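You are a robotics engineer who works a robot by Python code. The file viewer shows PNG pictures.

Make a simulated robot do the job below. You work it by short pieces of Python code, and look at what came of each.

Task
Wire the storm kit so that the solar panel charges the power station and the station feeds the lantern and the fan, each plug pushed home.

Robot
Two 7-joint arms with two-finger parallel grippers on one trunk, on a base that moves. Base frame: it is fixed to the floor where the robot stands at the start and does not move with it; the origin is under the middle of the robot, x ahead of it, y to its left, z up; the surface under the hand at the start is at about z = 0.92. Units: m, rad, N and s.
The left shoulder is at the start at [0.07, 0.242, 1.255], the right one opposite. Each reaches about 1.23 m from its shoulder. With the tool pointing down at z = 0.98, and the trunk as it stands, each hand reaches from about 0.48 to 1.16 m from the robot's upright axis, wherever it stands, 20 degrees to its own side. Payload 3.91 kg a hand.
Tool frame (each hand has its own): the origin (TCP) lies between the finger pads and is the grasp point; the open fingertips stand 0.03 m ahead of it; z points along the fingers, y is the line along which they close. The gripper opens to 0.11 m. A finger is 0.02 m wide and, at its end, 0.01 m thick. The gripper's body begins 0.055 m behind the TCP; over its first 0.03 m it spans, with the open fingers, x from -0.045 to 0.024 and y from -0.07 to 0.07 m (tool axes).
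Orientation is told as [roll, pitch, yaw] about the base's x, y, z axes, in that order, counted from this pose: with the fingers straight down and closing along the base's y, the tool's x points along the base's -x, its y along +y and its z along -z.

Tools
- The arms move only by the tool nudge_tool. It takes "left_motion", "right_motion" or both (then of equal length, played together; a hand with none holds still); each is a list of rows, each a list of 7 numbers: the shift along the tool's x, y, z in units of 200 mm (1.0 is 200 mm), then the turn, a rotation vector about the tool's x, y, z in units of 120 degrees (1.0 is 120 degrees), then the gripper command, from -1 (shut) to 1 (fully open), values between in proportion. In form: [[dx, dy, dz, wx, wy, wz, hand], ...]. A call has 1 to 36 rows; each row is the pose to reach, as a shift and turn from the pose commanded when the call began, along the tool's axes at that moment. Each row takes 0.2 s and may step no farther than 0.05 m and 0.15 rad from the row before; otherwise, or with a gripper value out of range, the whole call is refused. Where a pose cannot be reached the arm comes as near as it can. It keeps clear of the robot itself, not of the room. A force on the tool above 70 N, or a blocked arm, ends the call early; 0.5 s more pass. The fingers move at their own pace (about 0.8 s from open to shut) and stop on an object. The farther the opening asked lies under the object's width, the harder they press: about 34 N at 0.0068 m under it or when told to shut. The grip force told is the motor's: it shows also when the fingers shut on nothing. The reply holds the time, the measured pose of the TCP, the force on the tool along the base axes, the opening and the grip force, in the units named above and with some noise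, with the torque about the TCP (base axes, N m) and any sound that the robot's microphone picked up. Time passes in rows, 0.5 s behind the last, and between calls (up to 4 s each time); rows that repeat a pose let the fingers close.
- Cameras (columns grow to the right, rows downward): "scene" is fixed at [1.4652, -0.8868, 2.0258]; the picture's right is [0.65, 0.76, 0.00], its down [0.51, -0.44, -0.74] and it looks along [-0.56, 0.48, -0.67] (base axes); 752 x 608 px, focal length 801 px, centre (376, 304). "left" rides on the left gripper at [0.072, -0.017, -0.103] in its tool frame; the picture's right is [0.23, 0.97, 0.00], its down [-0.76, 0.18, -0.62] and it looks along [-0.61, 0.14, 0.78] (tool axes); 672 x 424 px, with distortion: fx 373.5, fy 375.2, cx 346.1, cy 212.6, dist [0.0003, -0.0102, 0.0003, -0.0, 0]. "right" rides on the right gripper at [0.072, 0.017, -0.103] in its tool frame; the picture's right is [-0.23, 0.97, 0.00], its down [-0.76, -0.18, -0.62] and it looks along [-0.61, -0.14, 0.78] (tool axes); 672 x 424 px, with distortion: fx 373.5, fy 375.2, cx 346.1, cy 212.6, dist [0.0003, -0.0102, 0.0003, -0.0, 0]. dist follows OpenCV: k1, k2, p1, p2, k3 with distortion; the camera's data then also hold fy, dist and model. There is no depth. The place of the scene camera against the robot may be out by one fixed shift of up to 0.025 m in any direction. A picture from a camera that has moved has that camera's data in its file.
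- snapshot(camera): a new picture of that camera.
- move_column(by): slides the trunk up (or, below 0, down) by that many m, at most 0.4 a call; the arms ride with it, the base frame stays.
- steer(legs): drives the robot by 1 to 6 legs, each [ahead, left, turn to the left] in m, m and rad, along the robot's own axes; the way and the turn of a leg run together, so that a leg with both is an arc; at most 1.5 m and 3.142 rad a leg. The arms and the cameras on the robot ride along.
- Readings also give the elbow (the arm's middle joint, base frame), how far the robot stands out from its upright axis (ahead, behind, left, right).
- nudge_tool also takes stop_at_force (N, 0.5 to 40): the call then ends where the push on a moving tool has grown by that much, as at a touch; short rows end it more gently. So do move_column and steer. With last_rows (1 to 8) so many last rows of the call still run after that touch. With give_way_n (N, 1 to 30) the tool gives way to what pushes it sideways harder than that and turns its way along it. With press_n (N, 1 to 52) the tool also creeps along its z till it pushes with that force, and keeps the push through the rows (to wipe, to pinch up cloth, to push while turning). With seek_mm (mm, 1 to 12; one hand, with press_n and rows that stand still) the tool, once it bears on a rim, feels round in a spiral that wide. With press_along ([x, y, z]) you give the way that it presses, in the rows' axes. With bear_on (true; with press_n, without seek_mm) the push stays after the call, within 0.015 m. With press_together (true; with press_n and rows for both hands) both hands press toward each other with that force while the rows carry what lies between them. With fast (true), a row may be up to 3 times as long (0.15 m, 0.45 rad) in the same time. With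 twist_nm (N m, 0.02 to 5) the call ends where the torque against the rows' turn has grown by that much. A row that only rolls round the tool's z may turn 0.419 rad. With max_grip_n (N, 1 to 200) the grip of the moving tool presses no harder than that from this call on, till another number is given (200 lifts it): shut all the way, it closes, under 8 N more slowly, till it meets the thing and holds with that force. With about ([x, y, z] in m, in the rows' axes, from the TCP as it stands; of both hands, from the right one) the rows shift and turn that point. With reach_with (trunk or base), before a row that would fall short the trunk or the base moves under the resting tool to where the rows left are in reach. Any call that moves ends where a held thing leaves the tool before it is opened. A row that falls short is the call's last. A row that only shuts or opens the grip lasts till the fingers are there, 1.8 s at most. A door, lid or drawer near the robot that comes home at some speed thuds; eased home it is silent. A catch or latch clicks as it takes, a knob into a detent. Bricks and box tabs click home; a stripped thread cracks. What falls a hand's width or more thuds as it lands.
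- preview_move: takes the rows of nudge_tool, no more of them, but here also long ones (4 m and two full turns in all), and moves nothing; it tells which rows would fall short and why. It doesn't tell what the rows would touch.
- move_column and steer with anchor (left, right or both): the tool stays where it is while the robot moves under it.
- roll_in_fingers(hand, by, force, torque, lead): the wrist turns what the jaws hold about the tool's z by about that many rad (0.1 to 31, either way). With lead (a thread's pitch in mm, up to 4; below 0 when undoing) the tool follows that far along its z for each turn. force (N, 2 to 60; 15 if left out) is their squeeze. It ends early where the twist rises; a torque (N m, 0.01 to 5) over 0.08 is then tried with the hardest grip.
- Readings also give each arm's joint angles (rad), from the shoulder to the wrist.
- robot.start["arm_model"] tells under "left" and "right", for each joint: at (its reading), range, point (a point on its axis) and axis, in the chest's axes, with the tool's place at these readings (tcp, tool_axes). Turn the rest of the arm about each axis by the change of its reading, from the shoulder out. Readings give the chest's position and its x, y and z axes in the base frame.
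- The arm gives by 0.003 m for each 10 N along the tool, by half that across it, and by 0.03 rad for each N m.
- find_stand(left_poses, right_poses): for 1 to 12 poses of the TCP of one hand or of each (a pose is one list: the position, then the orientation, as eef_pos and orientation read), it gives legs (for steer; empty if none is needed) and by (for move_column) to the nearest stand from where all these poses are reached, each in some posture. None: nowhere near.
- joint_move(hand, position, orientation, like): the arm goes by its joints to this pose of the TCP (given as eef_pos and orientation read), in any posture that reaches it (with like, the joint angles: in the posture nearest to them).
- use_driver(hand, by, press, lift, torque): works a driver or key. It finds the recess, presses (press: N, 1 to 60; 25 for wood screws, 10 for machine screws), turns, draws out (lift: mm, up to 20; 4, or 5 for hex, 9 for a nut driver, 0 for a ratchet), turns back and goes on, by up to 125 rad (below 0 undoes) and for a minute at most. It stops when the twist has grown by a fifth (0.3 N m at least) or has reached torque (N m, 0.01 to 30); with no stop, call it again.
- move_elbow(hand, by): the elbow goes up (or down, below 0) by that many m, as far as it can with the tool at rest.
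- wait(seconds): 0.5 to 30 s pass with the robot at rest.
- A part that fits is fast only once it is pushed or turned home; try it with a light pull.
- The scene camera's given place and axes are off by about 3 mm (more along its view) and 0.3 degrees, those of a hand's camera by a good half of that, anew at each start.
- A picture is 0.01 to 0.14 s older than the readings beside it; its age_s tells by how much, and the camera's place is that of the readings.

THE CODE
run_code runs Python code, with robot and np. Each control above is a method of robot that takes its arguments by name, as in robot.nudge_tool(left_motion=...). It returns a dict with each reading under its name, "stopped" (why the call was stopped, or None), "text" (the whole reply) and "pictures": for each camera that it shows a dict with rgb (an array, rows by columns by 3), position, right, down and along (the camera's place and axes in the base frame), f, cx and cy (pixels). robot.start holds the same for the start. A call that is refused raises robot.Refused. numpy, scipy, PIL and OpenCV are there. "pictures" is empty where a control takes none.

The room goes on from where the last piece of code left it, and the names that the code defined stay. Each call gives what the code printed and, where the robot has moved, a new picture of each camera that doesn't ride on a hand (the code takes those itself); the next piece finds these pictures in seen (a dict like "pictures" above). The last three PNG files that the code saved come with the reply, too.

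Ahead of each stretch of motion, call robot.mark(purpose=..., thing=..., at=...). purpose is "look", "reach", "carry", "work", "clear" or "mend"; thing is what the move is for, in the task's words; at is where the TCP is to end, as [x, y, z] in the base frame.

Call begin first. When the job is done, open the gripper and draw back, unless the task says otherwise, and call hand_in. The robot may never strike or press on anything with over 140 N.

Request:
begin()

```text
The code runs in /workdir/runs/start0.
clock: 0.0
left_eef_pos: [0.8878, 0.009, 1.2898]
left_orientation: [0.002, -0.001, -0.001]
left_force: [-0.2, -0.2, -0.4]
left_ft_torque: [0.02, -0.01, -0.01]
left_gripper_width: 0.1099
left_finger_force: 0.0
left_joint angles: [1.799, 0.361, -1.48, 1.314, -1.408, 1.782, -2.161]
left_elbow: [0.5731, 0.3981, 1.3763]
right_eef_pos: [0.4985, -0.6248, 1.3524]
right_orientation: [-0.001, 0.0, -0.002]
right_force: [-0.5, 0.2, 1.0]
right_ft_torque: [0.01, -0.04, 0.01]
right_gripper_width: 0.11
right_finger_force: 0.0
right_joint angles: [0.585, 1.665, -0.037, 1.981, -1.26, 2.028, -2.69]
right_elbow: [0.0753, -0.7811, 1.3196]
trunk travel left (down, up): [-0.7, 0.24]
robot x, y, heading: [-0.0014, 0.0025, -0.0]
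stands out: [0.949, 0.27, 0.48, 0.869]
chest position: [0.0101, -0.0058, 1.2543]
chest axes: [[1.0, 0.0, -0.0083], [0.0, 1.0, 0.004], [0.0083, -0.004, 1.0]]
at 0 s; pictures: scene
```

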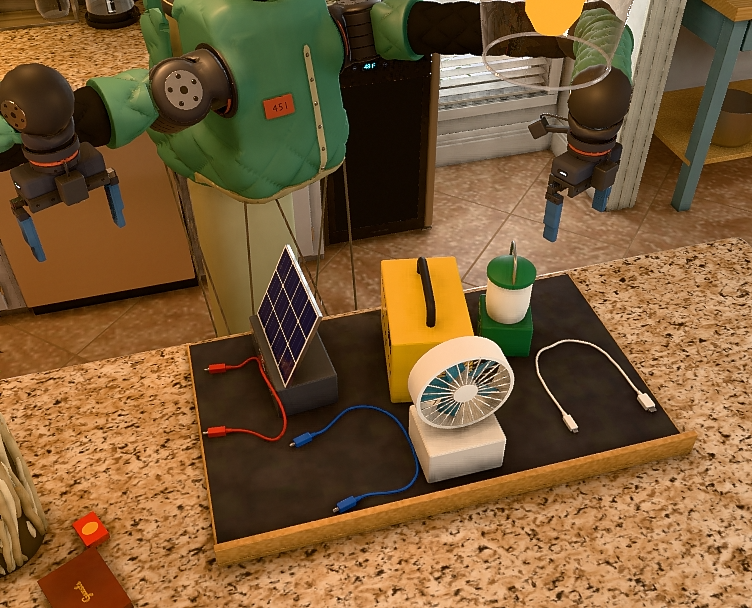

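```python
from PIL import Image
import json
print(robot.start.keys())
print({k:(v if k!='pictures' else None) for k,v in robot.start.items()})
L=robot.snapshot(camera='left'); R=robot.snapshot(camera='right'); S=robot.snapshot(camera='scene')
print(L.keys())
for n,r in (('left',L),('right',R),('scene',S)):
    p=r['pictures'][n]
    print({k:v for k,v in p.items() if k!='rgb'})
Image.fromarray(L['pictures']['left']['rgb']).resize((1344,848),Image.LANCZOS).save('l.png')
Image.fromarray(R['pictures']['right']['rgb']).resize((1344,848),Image.LANCZOS).save('r.png')
Image.fromarray(S['pictures']['scene']['rgb']).crop((170,220,720,580)).resize((1650,1080),Image.LANCZOS).save('s.png')
```

```text
dict_keys(['stopped', 'text', 'clock', 'left_eef_pos', 'left_orientation', 'left_force', 'left_ft_torque', 'left_gripper_width', 'left_finger_force', 'left_joint angles', 'left_elbow', 'right_eef_pos', 'right_orientation', 'right_force', 'right_ft_torque', 'right_gripper_width', 'right_finger_force', 'right_joint angles', 'right_elbow', 'trunk travel left (down, up)', 'robot x, y, heading', 'stands out', 'chest position', 'chest axes', 'pictures', 'arm_model'])
{'stopped': None, 'text': 'clock: 0.0\nleft_eef_pos: [0.8878, 0.009, 1.2898]\nleft_orientation: [0.002, -0.001, -0.001]\nleft_force: [-0.2, -0.2, -0.4]\nleft_ft_torque: [0.02, -0.01, -0.01]\nleft_gripper_width: 0.1099\nleft_finger_force: 0.0\nleft_joint angles: [1.799, 0.361, -1.48, 1.314, -1.408, 1.782, -2.161]\nleft_elbow: [0.5731, 0.3981, 1.3763]\nright_eef_pos: [0.4985, -0.6248, 1.3524]\nright_orientation: [-0.001, 0.0, -0.002]\nright_force: [-0.5, 0.2, 1.0]\nright_ft_torque: [0.01, -0.04, 0.01]\nright_gripper_width: 0.11\nright_finger_force: 0.0\nright_joint angles: [0.585, 1.665, -0.037, 1.981, -1.26, 2.028, -2.69]\nright_elbow: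 [0.0753, -0.7811, 1.3196]\ntrunk travel left (down, up): [-0.7, 0.24]\nrobot x, y, heading: [-0.0014, 0.0025, -0.0]\nstands out: [0.949, 0.27, 0.48, 0.869]\nchest position: [0.0101, -0.0058, 1.2543]\nchest axes: [[1.0, 0.0, -0.0083], [0.0, 1.0, 0.004], [0.0083, -0.004, 1.0]]', 'clock': 0.0, 'left_eef_pos': [0.8878, 0.009, 1.2898], 'left_orientation': [0.002, -0.001, -0.001], 'left_force': [-0.2, -0.2, -0.4], 'left_ft_torque': [0.02, -0.01, -0.01], 'left_gripper_width': 0.1099, 'left_finger_force': 0.0, 'left_joint angles': [1.799, 0.361, -1.48, 1.314, -1.408, 1.782, -2.161], 'left_elbow': [0.5731, 0.3981, 1.3763], 'right_eef_pos': [0.4985, -0.6248, 1.3524], 'right_orientation': [-0.001, 0.0, -0.002], 'right_force': [-0.5, 0.2, 1.0], 'right_ft_torque': [0.01, -0.04, 0.01], 'right_gripper_width': 0.11, 'right_finger_force': 0.0, 'right_joint angles': [0.585, 1.665, -0.037, 1.981, -1.26, 2.028, -2.69], 'right_elbow': [0.0753, -0.7811, 1.3196], 'trunk travel left (down, up)': [-0.7, 0.24], 'robot x, y, heading': [-0.0014, 0.0025, -0.0], 'stands out': [0.949, 0.27, 0.48, 0.869], 'chest position': [0.0101, -0.0058, 1.2543], 'chest axes': [[1.0, 0.0, -0.0083], [0.0, 1.0, 0.004], [0.0083, -0.004, 1.0]], 'pictures': None, 'arm_model': {'left': {'at': [1.79856, 0.36059, -1.48021, 1.31441, -1.409, 1.78163, -2.16072], 'range': [[-1.15192, 2.96706], [-0.40143, 2.56563], [-2.56563, 2.56563], [0.03491, 2.51327], [-2.86234, 2.86234], [-2.00713, 2.00713], [-3.00197, 3.00197]], 'point': [[0.0596, 0.1609, 0.0006], [0.0596, 0.2475, 0.0003], [0.2072, 0.3049, 0.0355], [0.5635, 0.4042, 0.1243], [0.6795, 0.2961, 0.1662], [0.8631, 0.0208, 0.2419], [0.8639, 0.0204, 0.187]], 'axis': [[0.0, -1.0, 0.004], [-0.2339, 0.0039, 0.9722], [-0.9097, -0.3536, -0.2175], [0.264, -0.0884, -0.9605], [-0.5407, 0.811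, -0.2233], [0.8308, 0.5565, 0.0094], [-0.0158, 0.0067, 0.9999]], 'slides': [False, False, False, False, False, False, False], 'tcp': [0.8661, 0.0195, 0.052], 'tool_axes': [[-0.9999, -0.0002, -0.0158], [-0.0001, 1.0, -0.0067], [0.0158, -0.0067, -0.9999]]}, 'right': {'at': [0.58451, 1.66452, -0.03752, 1.98077, -1.26048, 2.0286, -2.68868], 'range': [[-1.15192, 2.96706], [-0.40143, 2.56563], [-2.56563, 2.56563], [0.03491, 2.51327], [-2.86234, 2.86234], [-2.00713, 2.00713], [-3.00197, 3.00197]], 'point': [[0.0596, -0.1509, 0.0019], [0.0596, -0.2375, 0.0022], [0.0511, -0.399, 0.0154], [0.0628, -0.7758, 0.0659], [0.2014, -0.7465, 0.1486], [0.473, -0.6123, 0.3017], [0.4739, -0.6127, 0.2467]], 'axis': [[0.0, -1.0, 0.004], [-0.8294, -0.0022, -0.5586], [-0.0523, -0.9953, 0.0816], [-0.5247, 0.097, 0.8458], [0.8001, 0.3954, 0.4511], [-0.437, 0.8994, -0.0131], [0.0149, -0.0073, -0.9999]], 'slides': [False, False, False, False, False, False, False], 'tcp': [0.4759, -0.6137, 0.1117], 'tool_axes': [[-0.9999, 0.0004, -0.0149], [0.0005, 1.0, -0.0073], [0.0149, -0.0073, -0.9999]]}}}
dict_keys(['stopped', 'text', 'taken', 'pictures'])
{'position': array([ 0.8147, -0.0076,  1.3941]), 'right': array([-0.227 ,  0.9739,  0.0015]), 'down': array([0.7626, 0.1768, 0.6222]), 'along': array([ 0.6058,  0.1425, -0.7828]), 'f': 373.5, 'cx': 346.1, 'cy': 212.6, 'fy': 375.2, 'dist': array([ 0.0003, -0.0102,  0.0003, -0.    ,  0.    ]), 'model': 'radial', 'age_s': 0.039}
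{'position': array([ 0.426 , -0.6076,  1.4566]), 'right': array([0.2279, 0.9736, 0.001 ]), 'down': array([ 0.762 , -0.179 ,  0.6223]), 'along': array([ 0.6061, -0.1412, -0.7828]), 'f': 373.5, 'cx': 346.1, 'cy': 212.6, 'fy': 375.2, 'dist': array([ 0.0003, -0.0102,  0.0003, -0.    ,  0.    ]), 'model': 'radial', 'age_s': 0.049}
{'position': array([ 1.4652, -0.8868,  2.0258]), 'right': array([0.6514, 0.7587, 0.    ]), 'down': array([ 0.5071, -0.4354, -0.7438]), 'along': array([-0.5643,  0.4846, -0.6684]), 'f': 801.4, 'cx': 376.0, 'cy': 304.0, 'age_s': 0.032}
at 0 s; pictures: l.png, r.png, s.png
```

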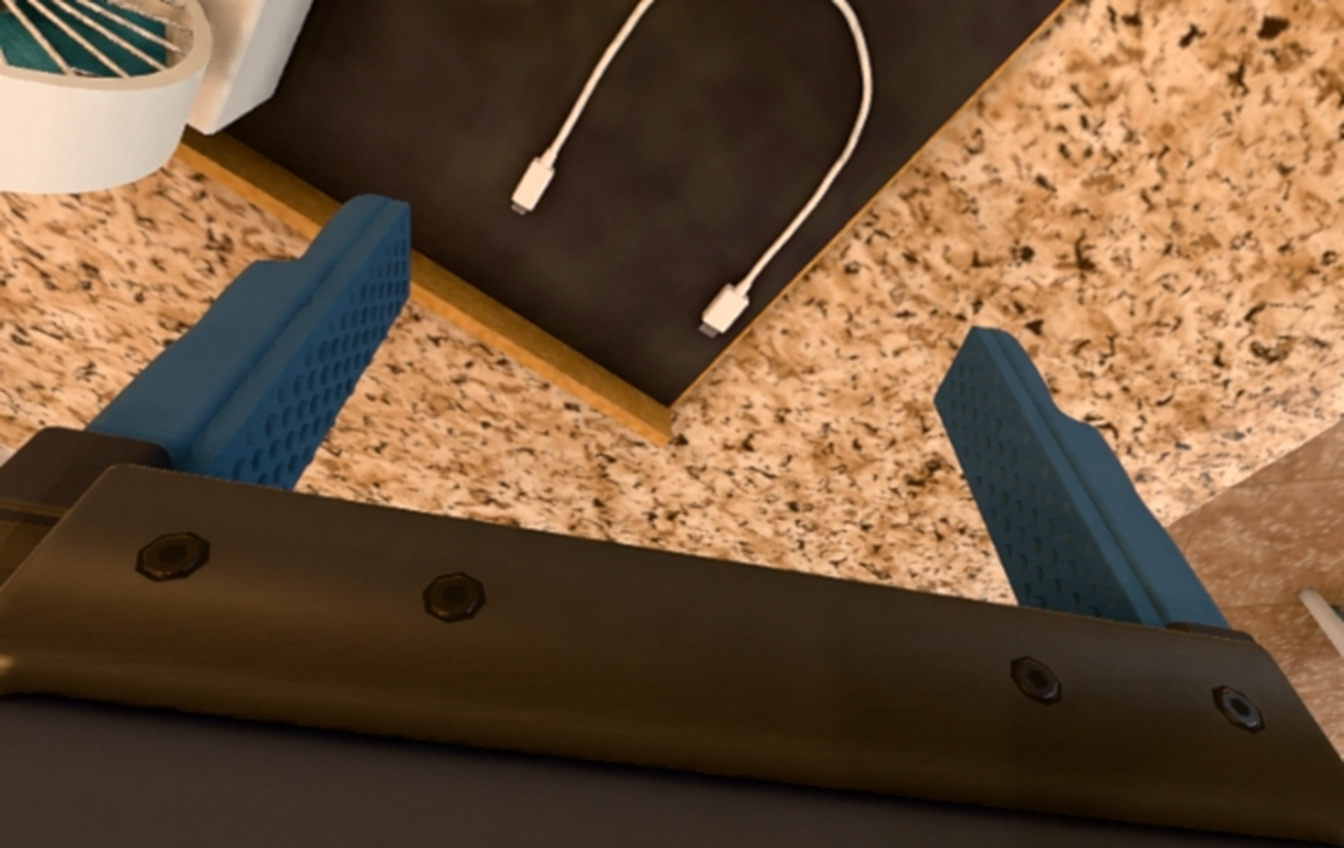

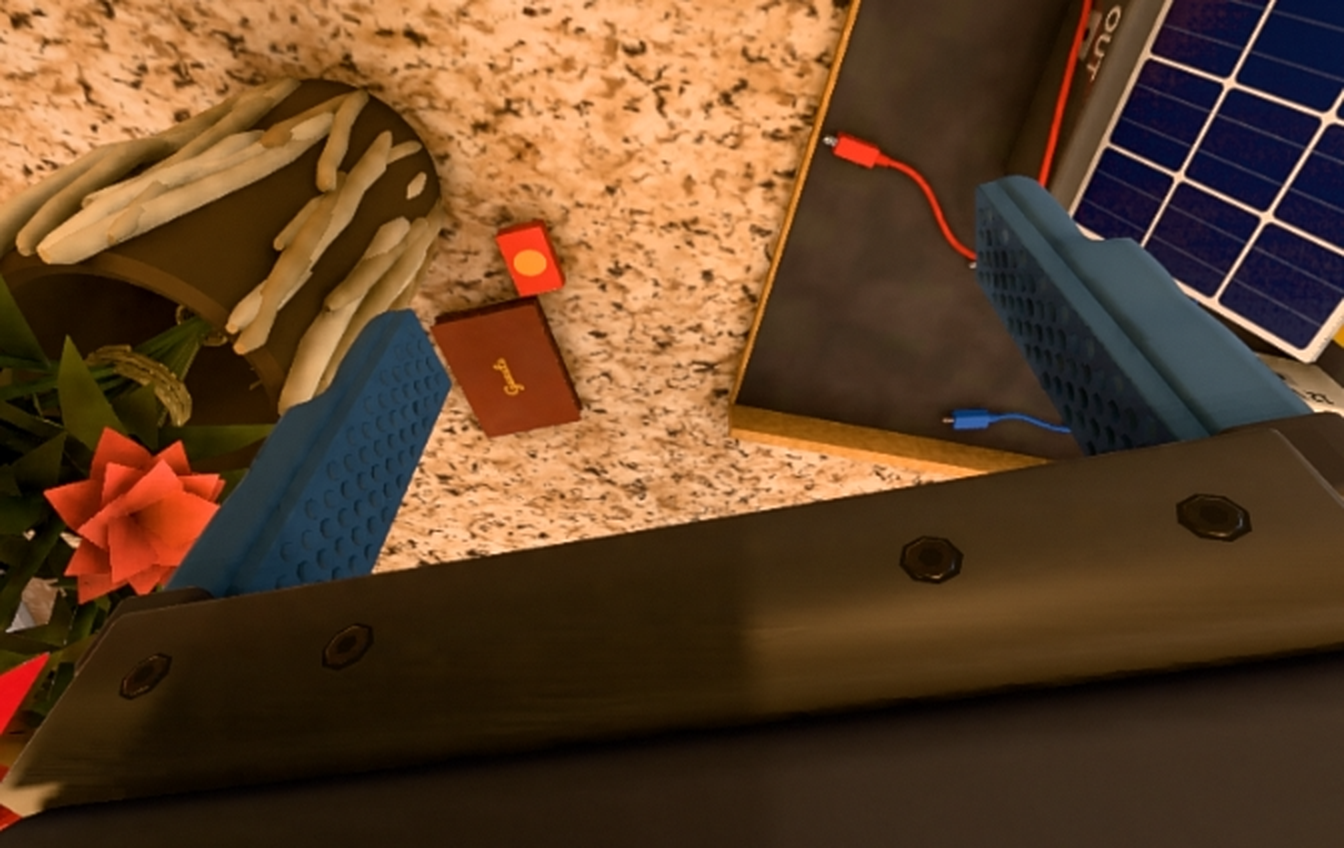

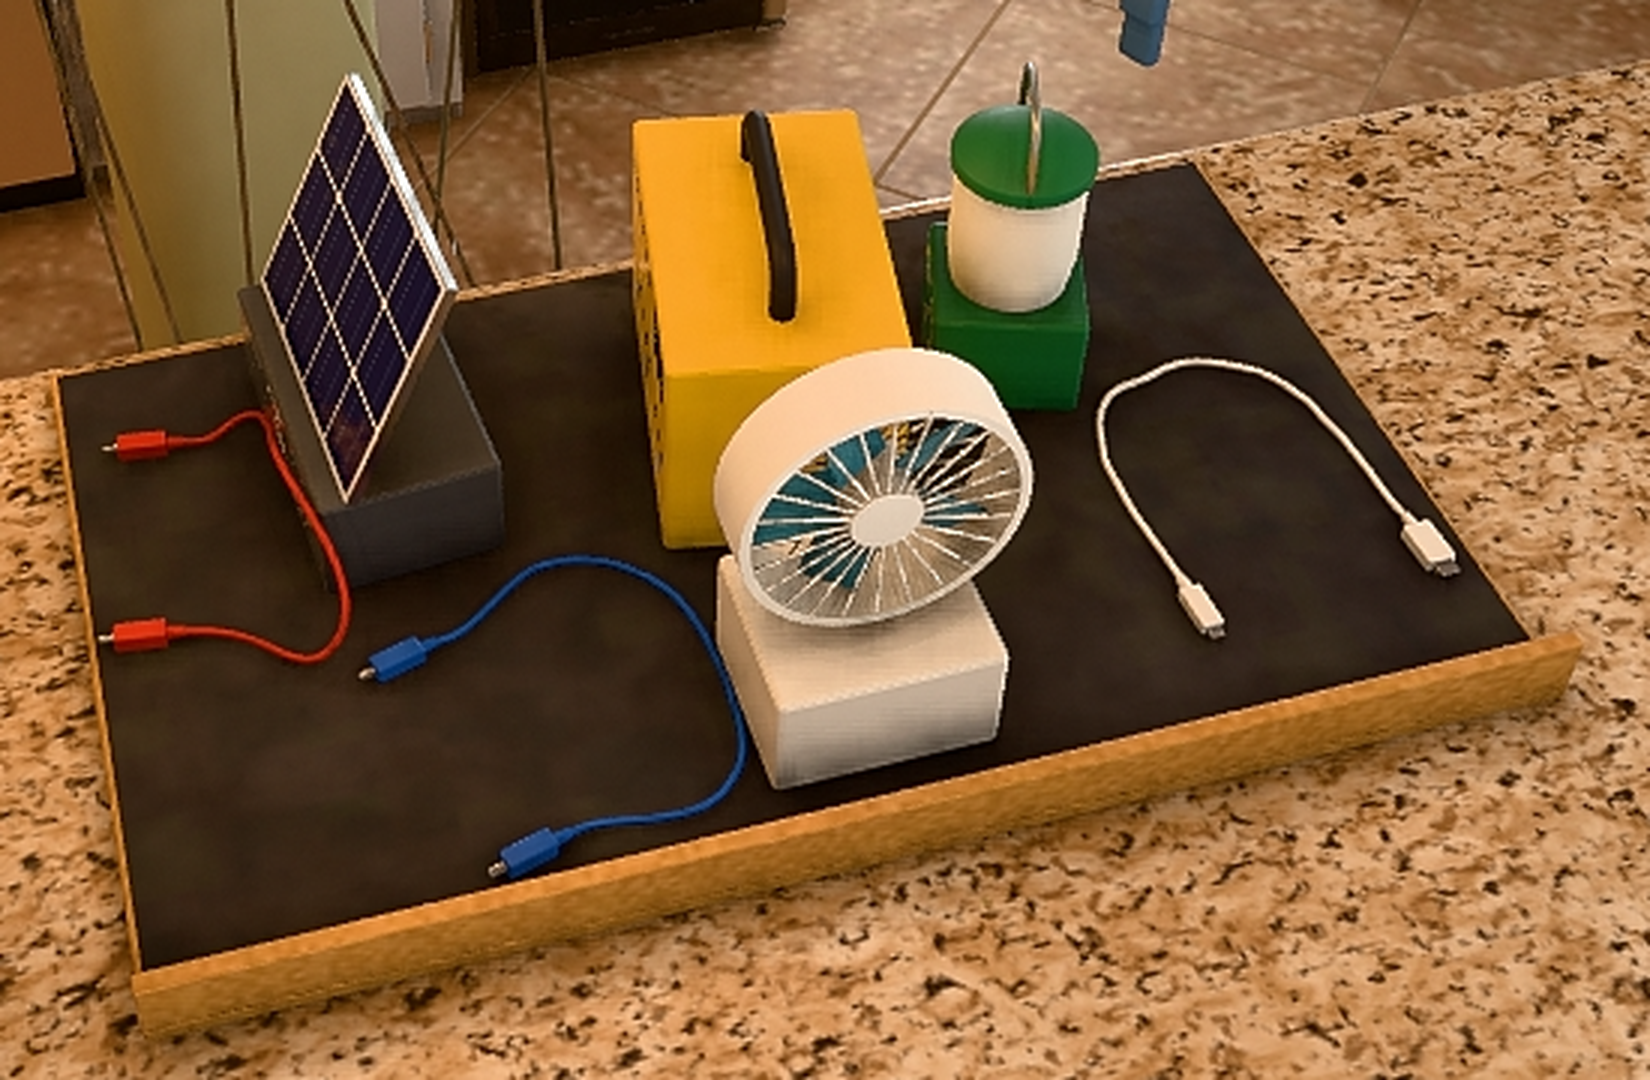

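```python
import cv2
from scipy.spatial.transform import Rotation as Rot
def ray(p,u,v):
    f=p['f']; fy=p.get('fy',f)
    x=(u-p['cx'])/f; y=(v-p['cy'])/fy
    if 'dist' in p:
        K=np.array([[f,0,p['cx']],[0,fy,p['cy']],[0,0,1]])
        x,y=cv2.undistortPoints(np.array([[[u,v]]],float),K,np.array(p['dist'],float))[0,0]
    d=np.array(p['right'])*x+np.array(p['down'])*y+np.array(p['along'])
    return np.array(p['position']),d/np.linalg.norm(d)
def hit(p,u,v,z):
    o,d=ray(p,u,v); return o+d*(z-o[2])/d[2]
def proj(p,X):
    X=np.atleast_2d(np.array(X,float))-np.array(p['position'])
    c=np.stack([X@p['right'],X@p['down'],X@p['along']],1)
    x=c[:,0]/c[:,2]; y=c[:,1]/c[:,2]
    if 'dist' in p:
        k1,k2,p1,p2,k3=p['dist']; r2=x*x+y*y; q=1+k1*r2+k2*r2*r2+k3*r2**3
        x,y=x*q+2*p1*x*y+p2*(r2+2*x*x), y*q+p1*(r2+2*y*y)+2*p2*x*y
    return np.stack([x*p['f']+p['cx'],y*p.get('fy',p['f'])+p['cy']],1)
def tri(obs):
    A=np.zeros((3,3));b=np.zeros(3); rs=[]
    for p,u,v in obs:
        o,d=ray(p,u,v); M=np.eye(3)-np.outer(d,d); A+=M;b+=M@o; rs.append((o,M))
    X=np.linalg.solve(A,b)
    return X,[round(float(np.linalg.norm(M@(X-o))),4) for o,M in rs]
S0=S['pictures']['scene'];L0=L['pictures']['left'];R0=R['pictures']['right']
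sc=lambda x,y:(S0,170+(x+.5)/3-.5,220+(y+.5)/3-.5)
l2=lambda x,y:(L0,(x+.5)/2-.5,(y+.5)/2-.5)
r2=lambda x,y:(R0,(x+.5)/2-.5,(y+.5)/2-.5)
np.set_printoptions(precision=4,suppress=True)
print('white small',tri([sc(1199,606),l2(533,184)]))
print('white big',tri([sc(1428,542),l2(725,308)]))
print('red',tri([sc(140,633),r2(857,151)]))
print('blue',tri([sc(528,851),r2(971,419)]))
for n,(x,y) in dict(c1=(60,380),c2=(1195,165),c3=(1530,640),c4=(140,970),red1=(142,445),red2=(140,633),b1=(398,659),b2=(528,851),w1=(1199,606),w2=(1428,542),
   pan1=(330,590),pan2=(503,545),st1=(665,548),fan1=(775,788),fan2=(997,738),lan1=(1078,408)).items():
    print(n,hit(*sc(x,y),0.93))
Image.fromarray(S0['rgb']).crop((360,240,480,420)).resize((960,1440),Image.BICUBIC).save('s.png')
```

```text
white small (array([ 1.0026, -0.0589,  0.9531]), [0.0059, 0.0059])
white big (array([1.0598, 0.0774, 0.9532]), [0.0082, 0.0082])
red (array([ 0.6194, -0.5299,  0.9431]), [0.0074, 0.0074])
blue (array([ 0.8773, -0.4532,  0.9403]), [0.0079, 0.0079])
c1 [ 0.3984 -0.4452  0.93  ]
c2 [0.7358 0.2793 0.93  ]
c3 [1.1373 0.0893 0.93  ]
c4 [ 0.797  -0.6362  0.93  ]
red1 [ 0.482  -0.4362  0.93  ]
red2 [ 0.6092 -0.5179  0.93  ]
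b1 [ 0.722  -0.4157  0.93  ]
b2 [ 0.8709 -0.4405  0.93  ]
w1 [ 0.9964 -0.0361  0.93  ]
w2 [1.0543 0.1074 0.93  ]
pan1 [ 0.6547 -0.4154  0.93  ]
pan2 [ 0.6938 -0.3162  0.93  ]
st1 [ 0.7589 -0.2439  0.93  ]
fan1 [ 0.9275 -0.3126  0.93  ]
fan2 [ 0.9838 -0.1959  0.93  ]
lan1 [0.8422 0.0331 0.93  ]
at 0 s; pictures: s.png
```

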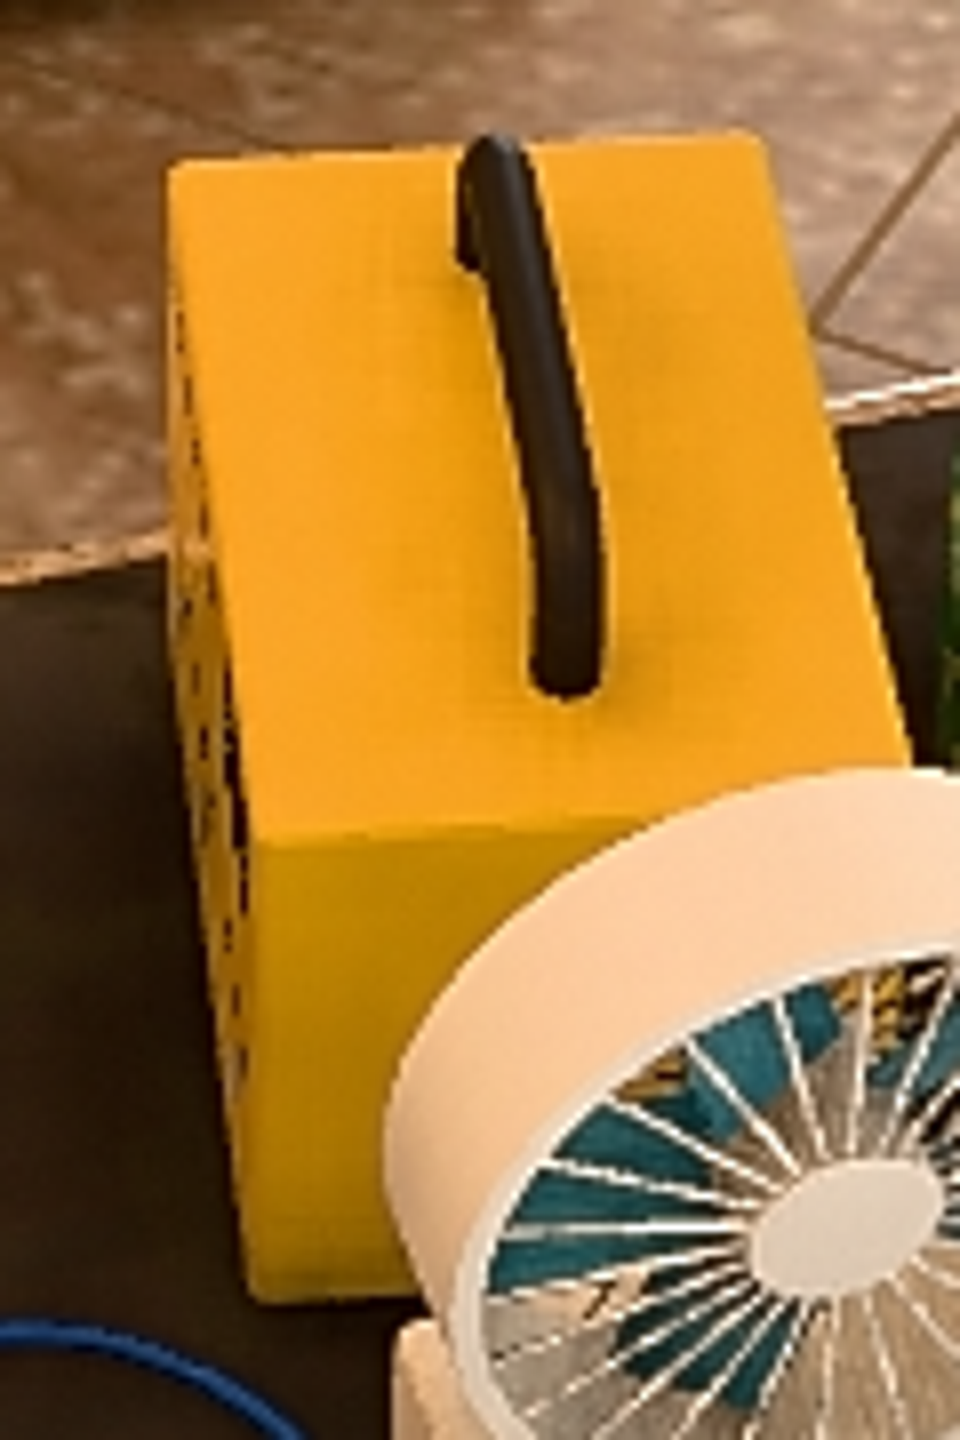

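```python
def snap(cam,n=4):
    ps=[robot.snapshot(camera=cam)['pictures'][cam] for i in range(n)]
    p=dict(ps[-1]); p['rgb']=np.mean([q['rgb'].astype(float) for q in ps],0)
    for k in ('position','right','down','along'):
        p[k]=np.mean([q[k] for q in ps],0)
    return p
def show(p,name,box=None,s=2,gamma=1.0,pts=None,grid=0):
    a=np.clip(np.array(p['rgb'],float)/255,0,1)**gamma*255
    im=Image.fromarray(a.astype(np.uint8))
    if box is None: box=(0,0,im.width,im.height)
    box=tuple(int(b) for b in box)
    im=im.crop(box); im=im.resize((int(im.width*s),int(im.height*s)),Image.BICUBIC)
    from PIL import ImageDraw
    d=ImageDraw.Draw(im)
    if grid:
        for x in range((box[0]//grid+1)*grid,box[2],grid):
            X=(x+.5-box[0])*s; d.line([(X,0),(X,8)],fill=(0,255,0)); d.text((X+2,8),str(x),fill=(0,255,0))
        for y in range((box[1]//grid+1)*grid,box[3],grid):
            Y=(y+.5-box[1])*s; d.line([(0,Y),(8,Y)],fill=(0,255,0)); d.text((10,Y-5),str(y),fill=(0,255,0))
    if pts is not None:
        for u,v in pts:
            X=(u+.5-box[0])*s-.5;Y=(v+.5-box[1])*s-.5
            d.line([(X-5,Y),(X+5,Y)],fill=(0,255,0));d.line([(X,Y-5),(X,Y+5)],fill=(0,255,0))
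    im.save(name)
S0=snap('scene',8);R0=snap('right',6);L0=snap('left',6)
show(S0,'s.png',(190,230,380,470),6,0.6)
show(R0,'r.png',(400,0,672,240),5,0.6)
show(S0,'s2.png',(370,230,560,490),6,0.8)
```

```text
at 0 s; pictures: s.png, r.png, s2.png
```

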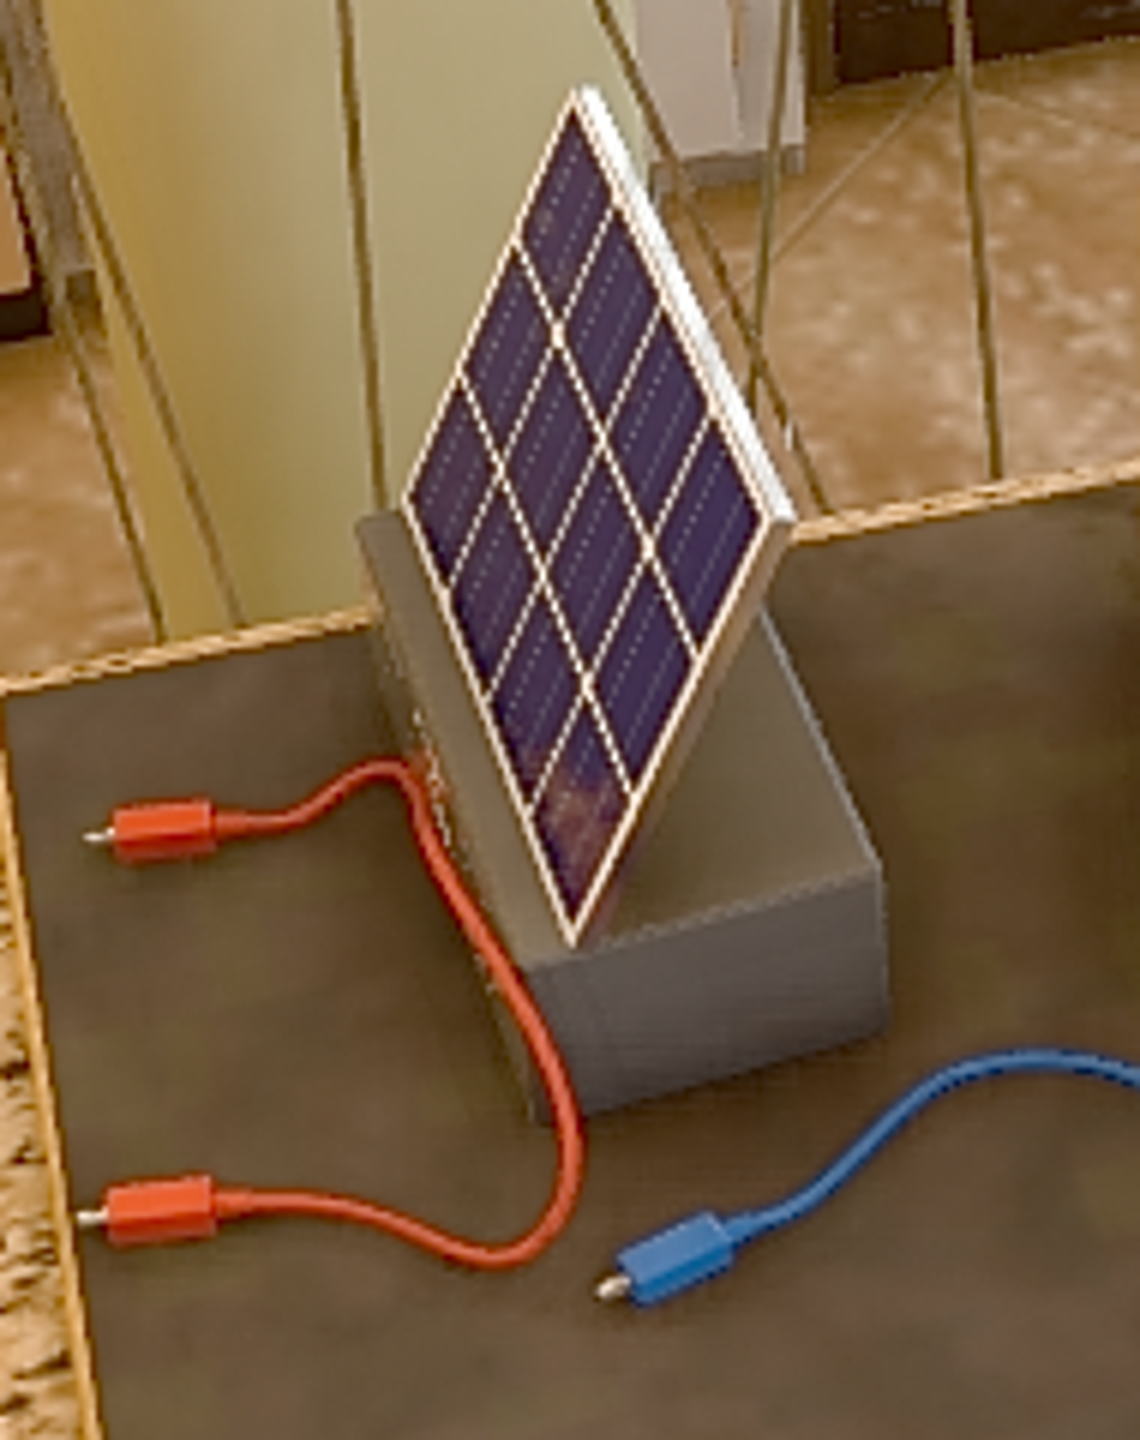

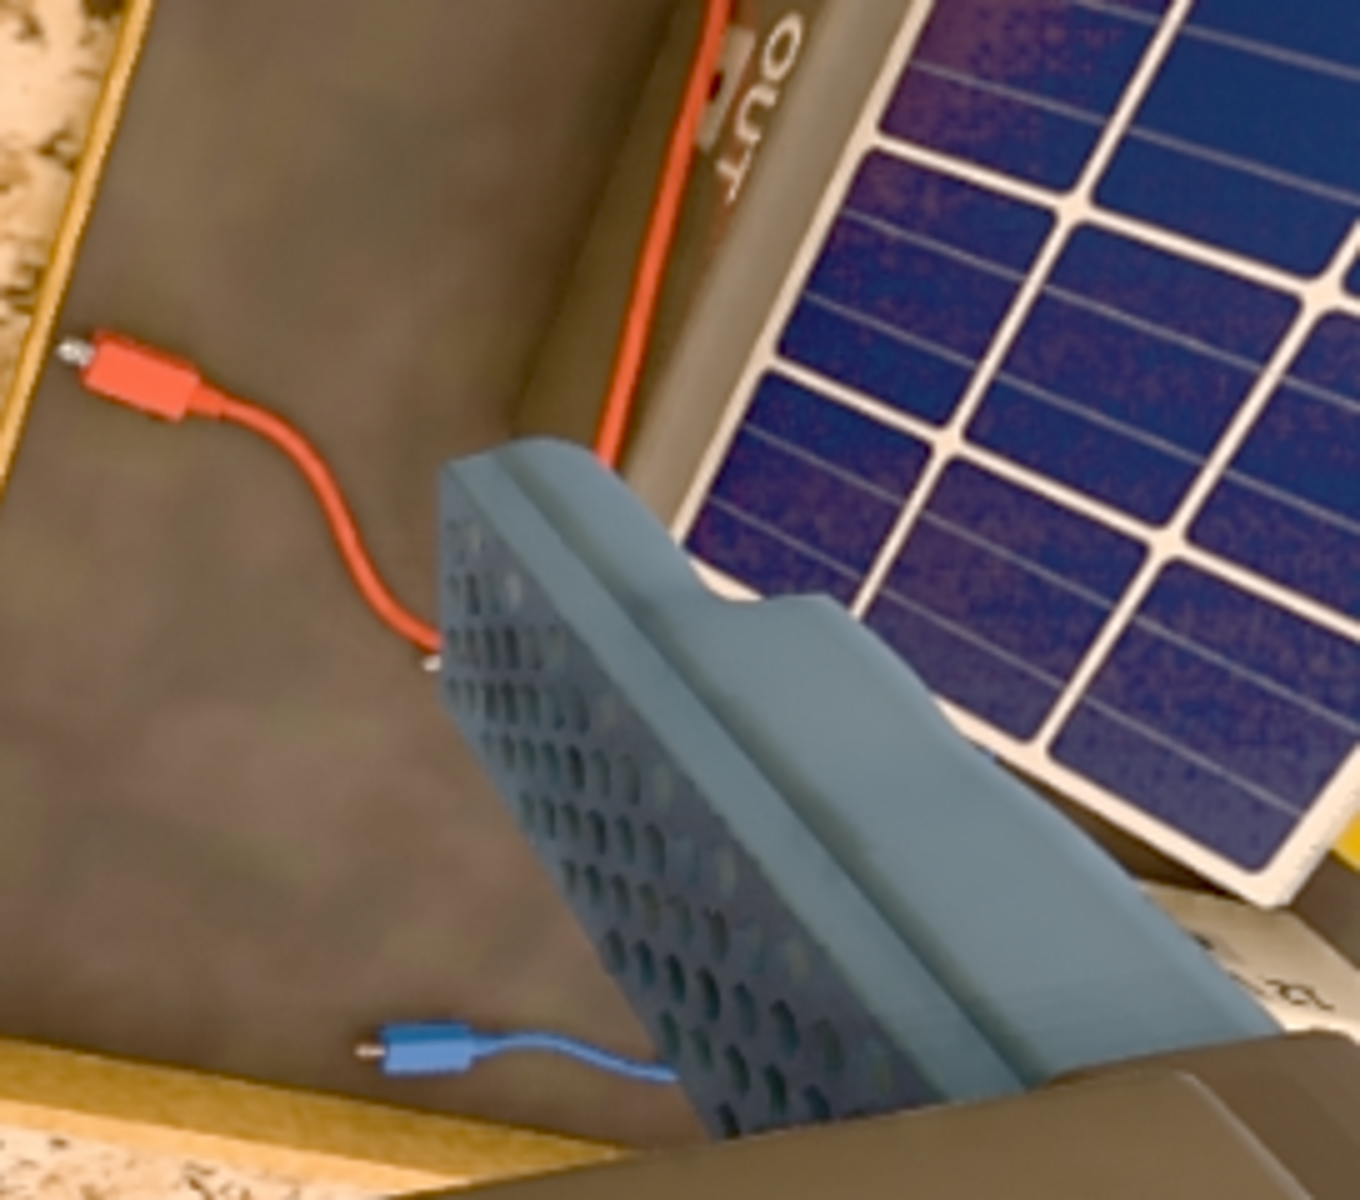

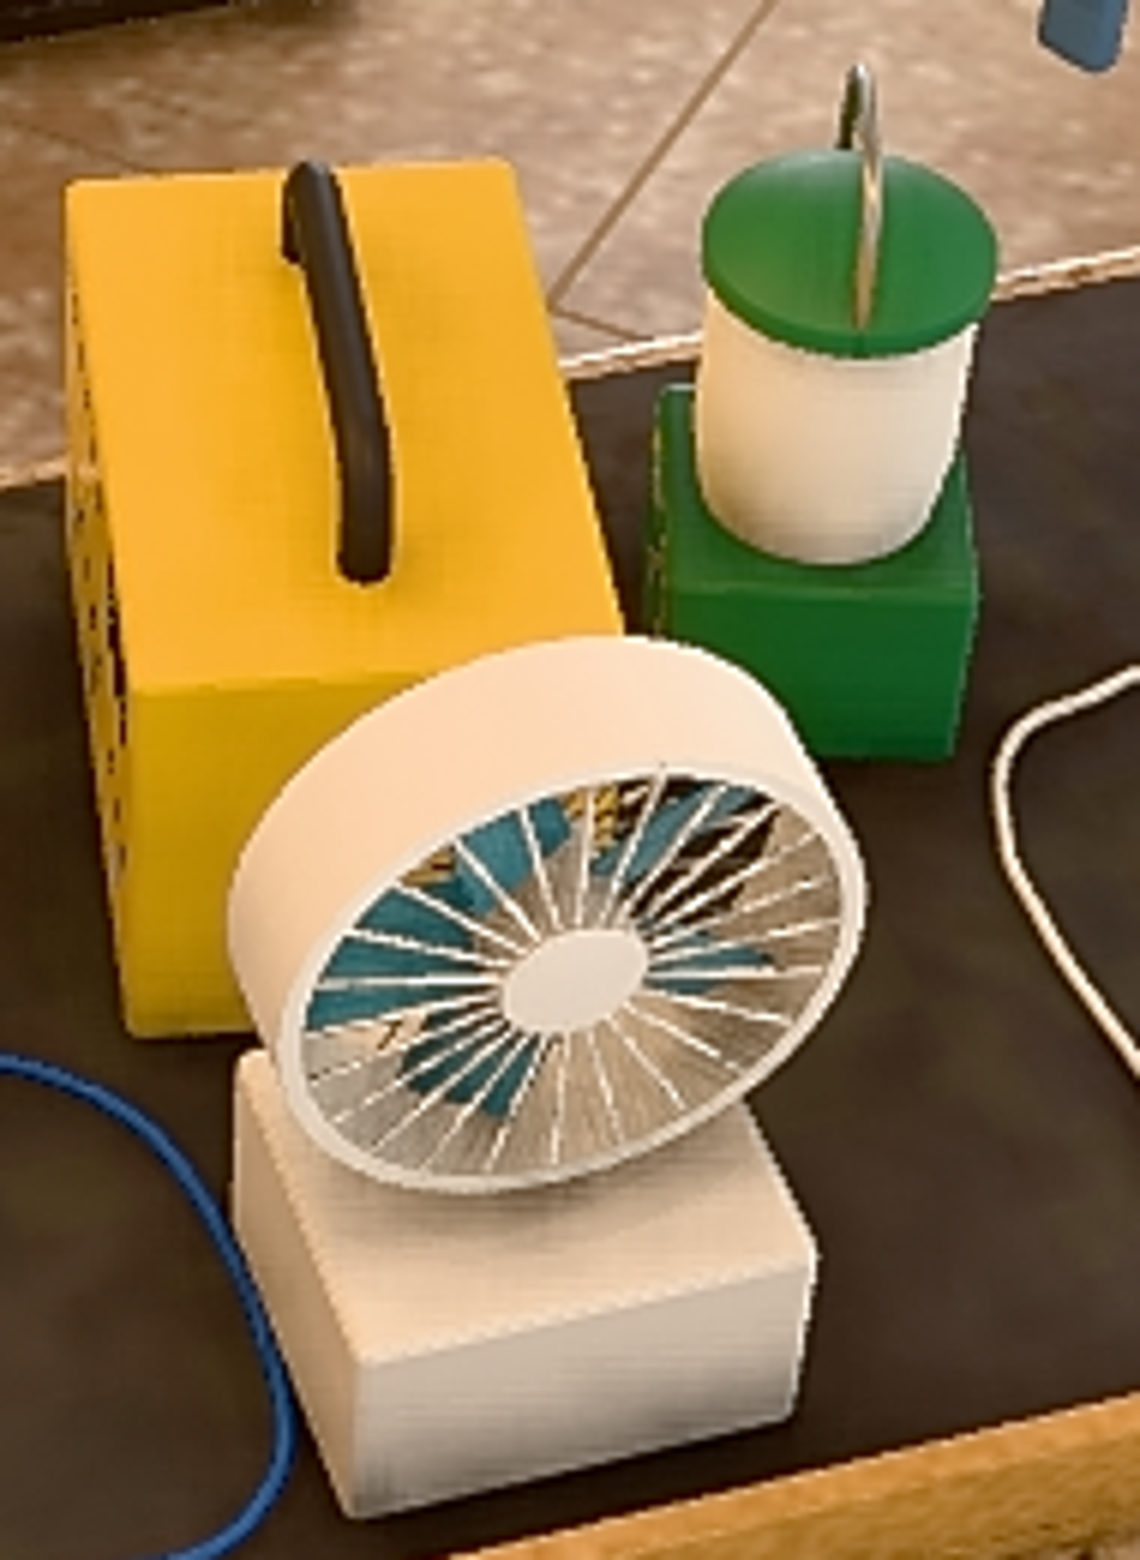

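```python
tips=[[0.8878,0.009-.06,1.2598],[0.8878,0.009+.06,1.2598],[0.4985,-0.6248-.06,1.3224],[0.4985,-0.6248+.06,1.3224]]
print(proj(S0,tips))
show(S0,'s.png',(520,150,640,260),9,0.7,proj(S0,tips),10)
show(S0,'s2.png',(0,160,150,280),8,0.7,proj(S0,tips),10)
```

```text
[[542.3626 247.93  ]
 [591.0084 218.2521]
 [ 33.1078 264.4353]
 [112.3963 230.6632]]
at 0 s; pictures: s.png, s2.png
```

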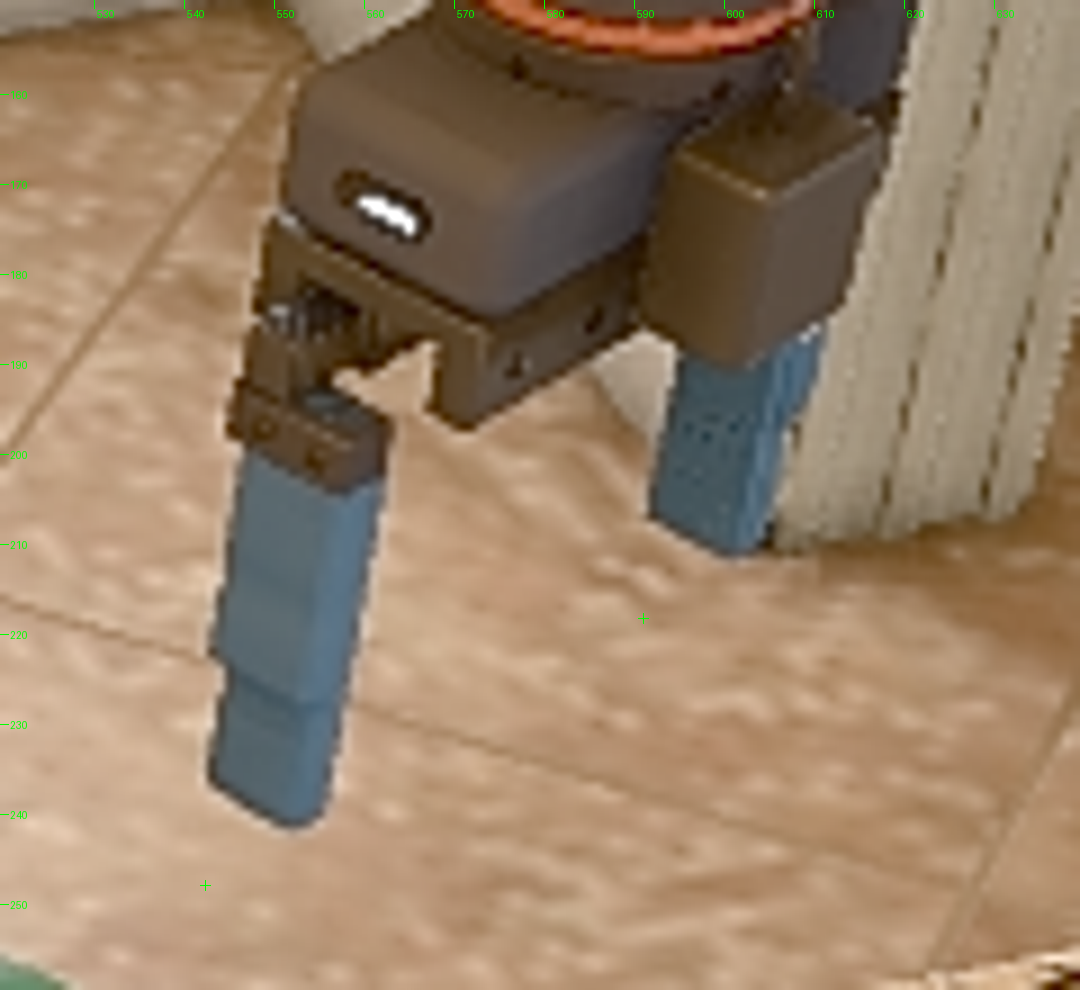

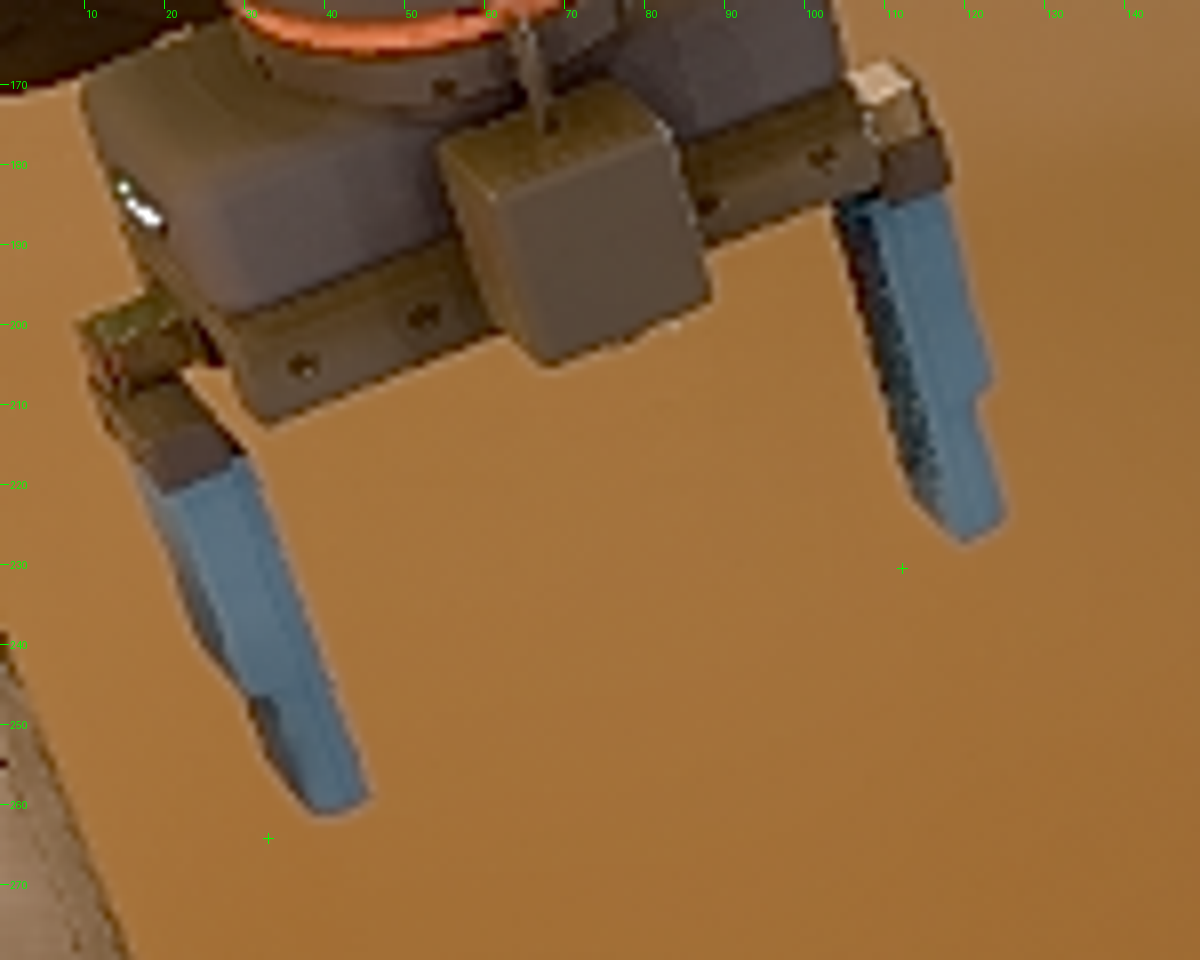

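```python
from scipy.optimize import least_squares
obs_t=np.array([[549.5,238],[599,208],[38.5,256.5],[118.5,222.5]])
pairs=[(sc(1199,606),l2(533,184)),(sc(1428,542),l2(725,308)),(sc(140,633),r2(857,151)),(sc(528,851),r2(971,419))]
def res(d):
    P=dict(S0);P['position']=S0['position']+d[:3]
    r=list((proj(P,tips)-obs_t).ravel())
    for a,b in pairs:
        X=hit(b[0],b[1],b[2],d[3]); r+=list(proj(P,X)[0]-np.array(a[1:]))
    return r
f=least_squares(res,[0,0,0,0.935]);print(f.x,np.round(f.fun,1))
SC=dict(S0);SC['position']=S0['position']+f.x[:3]; SHIFT=f.x[:3]
sA=lambda x,y:(SC,190+(x+.5)/6-.5,230+(y+.5)/6-.5)
sB=lambda x,y:(SC,370+(x+.5)/6-.5,230+(y+.5)/6-.5)
sc=lambda x,y:(SC,170+(x+.5)/3-.5,220+(y+.5)/3-.5)
Z0=f.x[3]-0.006
c=[hit(*sc(*q),Z0) for q in ((60,380),(1195,165),(1530,640),(140,970))];print(c)
print([np.degrees(np.arctan2(*(c[i]-c[j])[1::-1])) for i,j in ((3,0),(2,1),(1,0),(2,3))])
def height(P,u,v,xy):
    o,d=ray(P,u,v); t=np.dot(np.array(xy[:2])-o[:2],d[:2])/np.dot(d[:2],d[:2]); return (o+t*d)[2]
for n,b,t in (('pan',sA(535,1120),sA(527,965)),('pan2',sA(888,1030),sA(880,865)),('st',sB(128,1035),sB(135,692)),('fan',sB(352,1520),sB(358,1365)),('fan2',sB(795,1418),sB(818,1255)),('lan',sB(952,757),sB(978,593))):
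    X=hit(*b,Z0);print(n,X,height(*t,X))
```

```text
[-0.003  -0.0114 -0.0134  0.9373] [ 0.4  1.  -0.6  1.6  0.7 -1.9  0.1 -1.3  0.7  1.1  0.2  1.9 -0.8 -0.9
 -0.9 -0.9]
[array([ 0.4096, -0.4626,  0.9313]), array([0.7425, 0.2522, 0.9313]), array([1.1386, 0.0647, 0.9313]), array([ 0.8029, -0.651 ,  0.9313])]
[np.float64(-25.601778922852013), np.float64(-25.329720704534367), np.float64(65.02891701534993), np.float64(64.86934317724878)]
pan [ 0.6613 -0.4343  0.9313] 0.997834198849302
pan2 [ 0.7012 -0.3348  0.9313] 1.002632738304032
st [ 0.7644 -0.2641  0.9313] 1.0744054475124336
fan [ 0.9328 -0.3322  0.9313] 0.9988986497679448
fan2 [ 0.9876 -0.2168  0.9313] 1.0017933871722486
lan [0.8468 0.0081 0.9313] 1.002182424195316
at 0 s; pictures: none, as the robot has not moved
```

```python
TH=np.radians(-25.2); U=np.array([np.cos(TH),np.sin(TH),0]); V=np.array([-np.sin(TH),np.cos(TH),0]); Zv=np.array([0,0,1.])
def uv(X): X=np.array(X); return np.array([X@U,X@V,X[2]])
def xy(u,v,z): return U*u+V*v+Zv*z
print('tray',[uv(q) for q in c])
for n,pp,z in (('pan',[sA(357,520),sA(527,965),sA(880,865)],1.0),('st',[sB(68,185),sB(512,158),sB(135,692),sB(622,630)],1.074),('fan',[sB(358,1365),sB(818,1255),sB(238,1055)],1.0),('lan',[sB(660,388),sB(668,592),sB(978,593)],1.001)):
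    print(n,[uv(hit(*q,z)) for q in pp])
for n,a,b in (('red1',sA(85,838),sA(215,825)),('red2',sA(78,1217),sA(215,1205)),('b1',sA(597,1292),sA(725,1235)),('b2',sc(490,872),sc(553,840)),('w1',sc(1218,635),sc(1187,587)),('w2',sc(1449,573),sc(1412,522))):
    A=uv(hit(*a,.937));B=uv(hit(*b,.937));print(n,A,B,np.linalg.norm(A-B))
for n,pp in (('blue',[sc(*q) for q in [(425,648),(470,622),(520,578),(580,560),(650,578),(705,640),(735,700),(742,760),(705,805),(640,818),(590,822),(553,840)]]),('white',[sc(*q) for q in [(1187,587),(1140,520),(1105,455),(1102,405),(1150,375),(1200,362),(1260,372),(1320,410),(1370,470),(1412,522)]])):
    P=np.array([uv(hit(*q,.934)) for q in pp]);print(n,P,np.linalg.norm(np.diff(P,axis=0),axis=1).sum())
r5=lambda x,y:(R0,400+(x+.5)/5-.5,(y+.5)/5-.5)
print('panel corner top',[ (uv(a),b) for a,b in [tri([sA(775,520),r5(1275,905)]),tri([sA(648,548),r5(1170,545)]),tri([sA(587,692),r5(948,445)]),tri([sA(543,578),r5(1072,212)])]])
```

```text
tray [array([ 0.5676, -0.2441,  0.9313]), array([0.5644, 0.5444, 0.9313]), array([1.0027, 0.5434, 0.9313]), array([ 1.0037, -0.2472,  0.9313])]
pan [array([ 0.5895, -0.1264,  1.    ]), array([ 0.7855, -0.1084,  1.    ]), array([ 0.7746, -0.0039,  1.    ])]
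st [array([0.5841, 0.1293, 1.074 ]), array([0.6082, 0.2669, 1.074 ]), array([0.8038, 0.0868, 1.074 ]), array([0.8165, 0.2251, 1.074 ])]
fan [array([0.9857, 0.0949, 1.    ]), array([0.984 , 0.2239, 1.    ]), array([0.8765, 0.0962, 1.    ])]
lan [array([0.6465, 0.3083, 1.001 ]), array([0.7355, 0.2768, 1.001 ]), array([0.7611, 0.3676, 1.001 ])]
red1 [ 0.6407 -0.2248  0.937 ] [ 0.6458 -0.1856  0.937 ] 0.03950188766770136
red2 [ 0.7888 -0.2433  0.937 ] [ 0.7948 -0.2052  0.937 ] 0.03854317553605654
b1 [ 0.8543 -0.1063  0.937 ] [ 0.844  -0.0675  0.937 ] 0.040050791156681545
b2 [ 0.9984 -0.0643  0.937 ] [ 0.9881 -0.0279  0.937 ] 0.03783551683742114
w1 [0.9559 0.3705 0.937 ] [0.9188 0.3689 0.937 ] 0.03716595143246424
w2 [0.9498 0.5207 0.937 ] [0.9085 0.5198 0.937 ] 0.04129167927981471
blue [[ 0.8426 -0.0658  0.934 ]
 [ 0.831  -0.037   0.934 ]
 [ 0.8067 -0.0016  0.934 ]
 [ 0.8028  0.0356  0.934 ]
 [ 0.8269  0.0715  0.934 ]
 [ 0.8794  0.089   0.934 ]
 [ 0.9243  0.0927  0.934 ]
 [ 0.9639  0.0842  0.934 ]
 [ 0.9865  0.0563  0.934 ]
 [ 0.9851  0.0206  0.934 ]
 [ 0.9805 -0.0057  0.934 ]
 [ 0.9861 -0.0274  0.934 ]] 0.41630017629891947
white [[0.9166 0.3704 0.934 ]
 [0.8616 0.366  0.934 ]
 [0.8069 0.3677 0.934 ]
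 [0.7668 0.3835 0.934 ]
 [0.7503 0.4238 0.934 ]
 [0.748  0.4596 0.934 ]
 [0.7665 0.4924 0.934 ]
 [0.8072 0.5132 0.934 ]
 [0.8616 0.5183 0.934 ]
 [0.9063 0.5218 0.934 ]] 0.41524439137406693
panel corner top [(array([ 0.7809, -0.028 ,  1.1483]), [0.0015, 0.0015]), (array([ 0.7318, -0.0558,  1.1002]), [0.001, 0.001]), (array([ 0.734 , -0.0769,  1.0517]), [0.0012, 0.0012]), (array([ 0.6854, -0.0808,  1.0523]), [0.0008, 0.0008])]
at 0 s; pictures: none, as the robot has not moved
```

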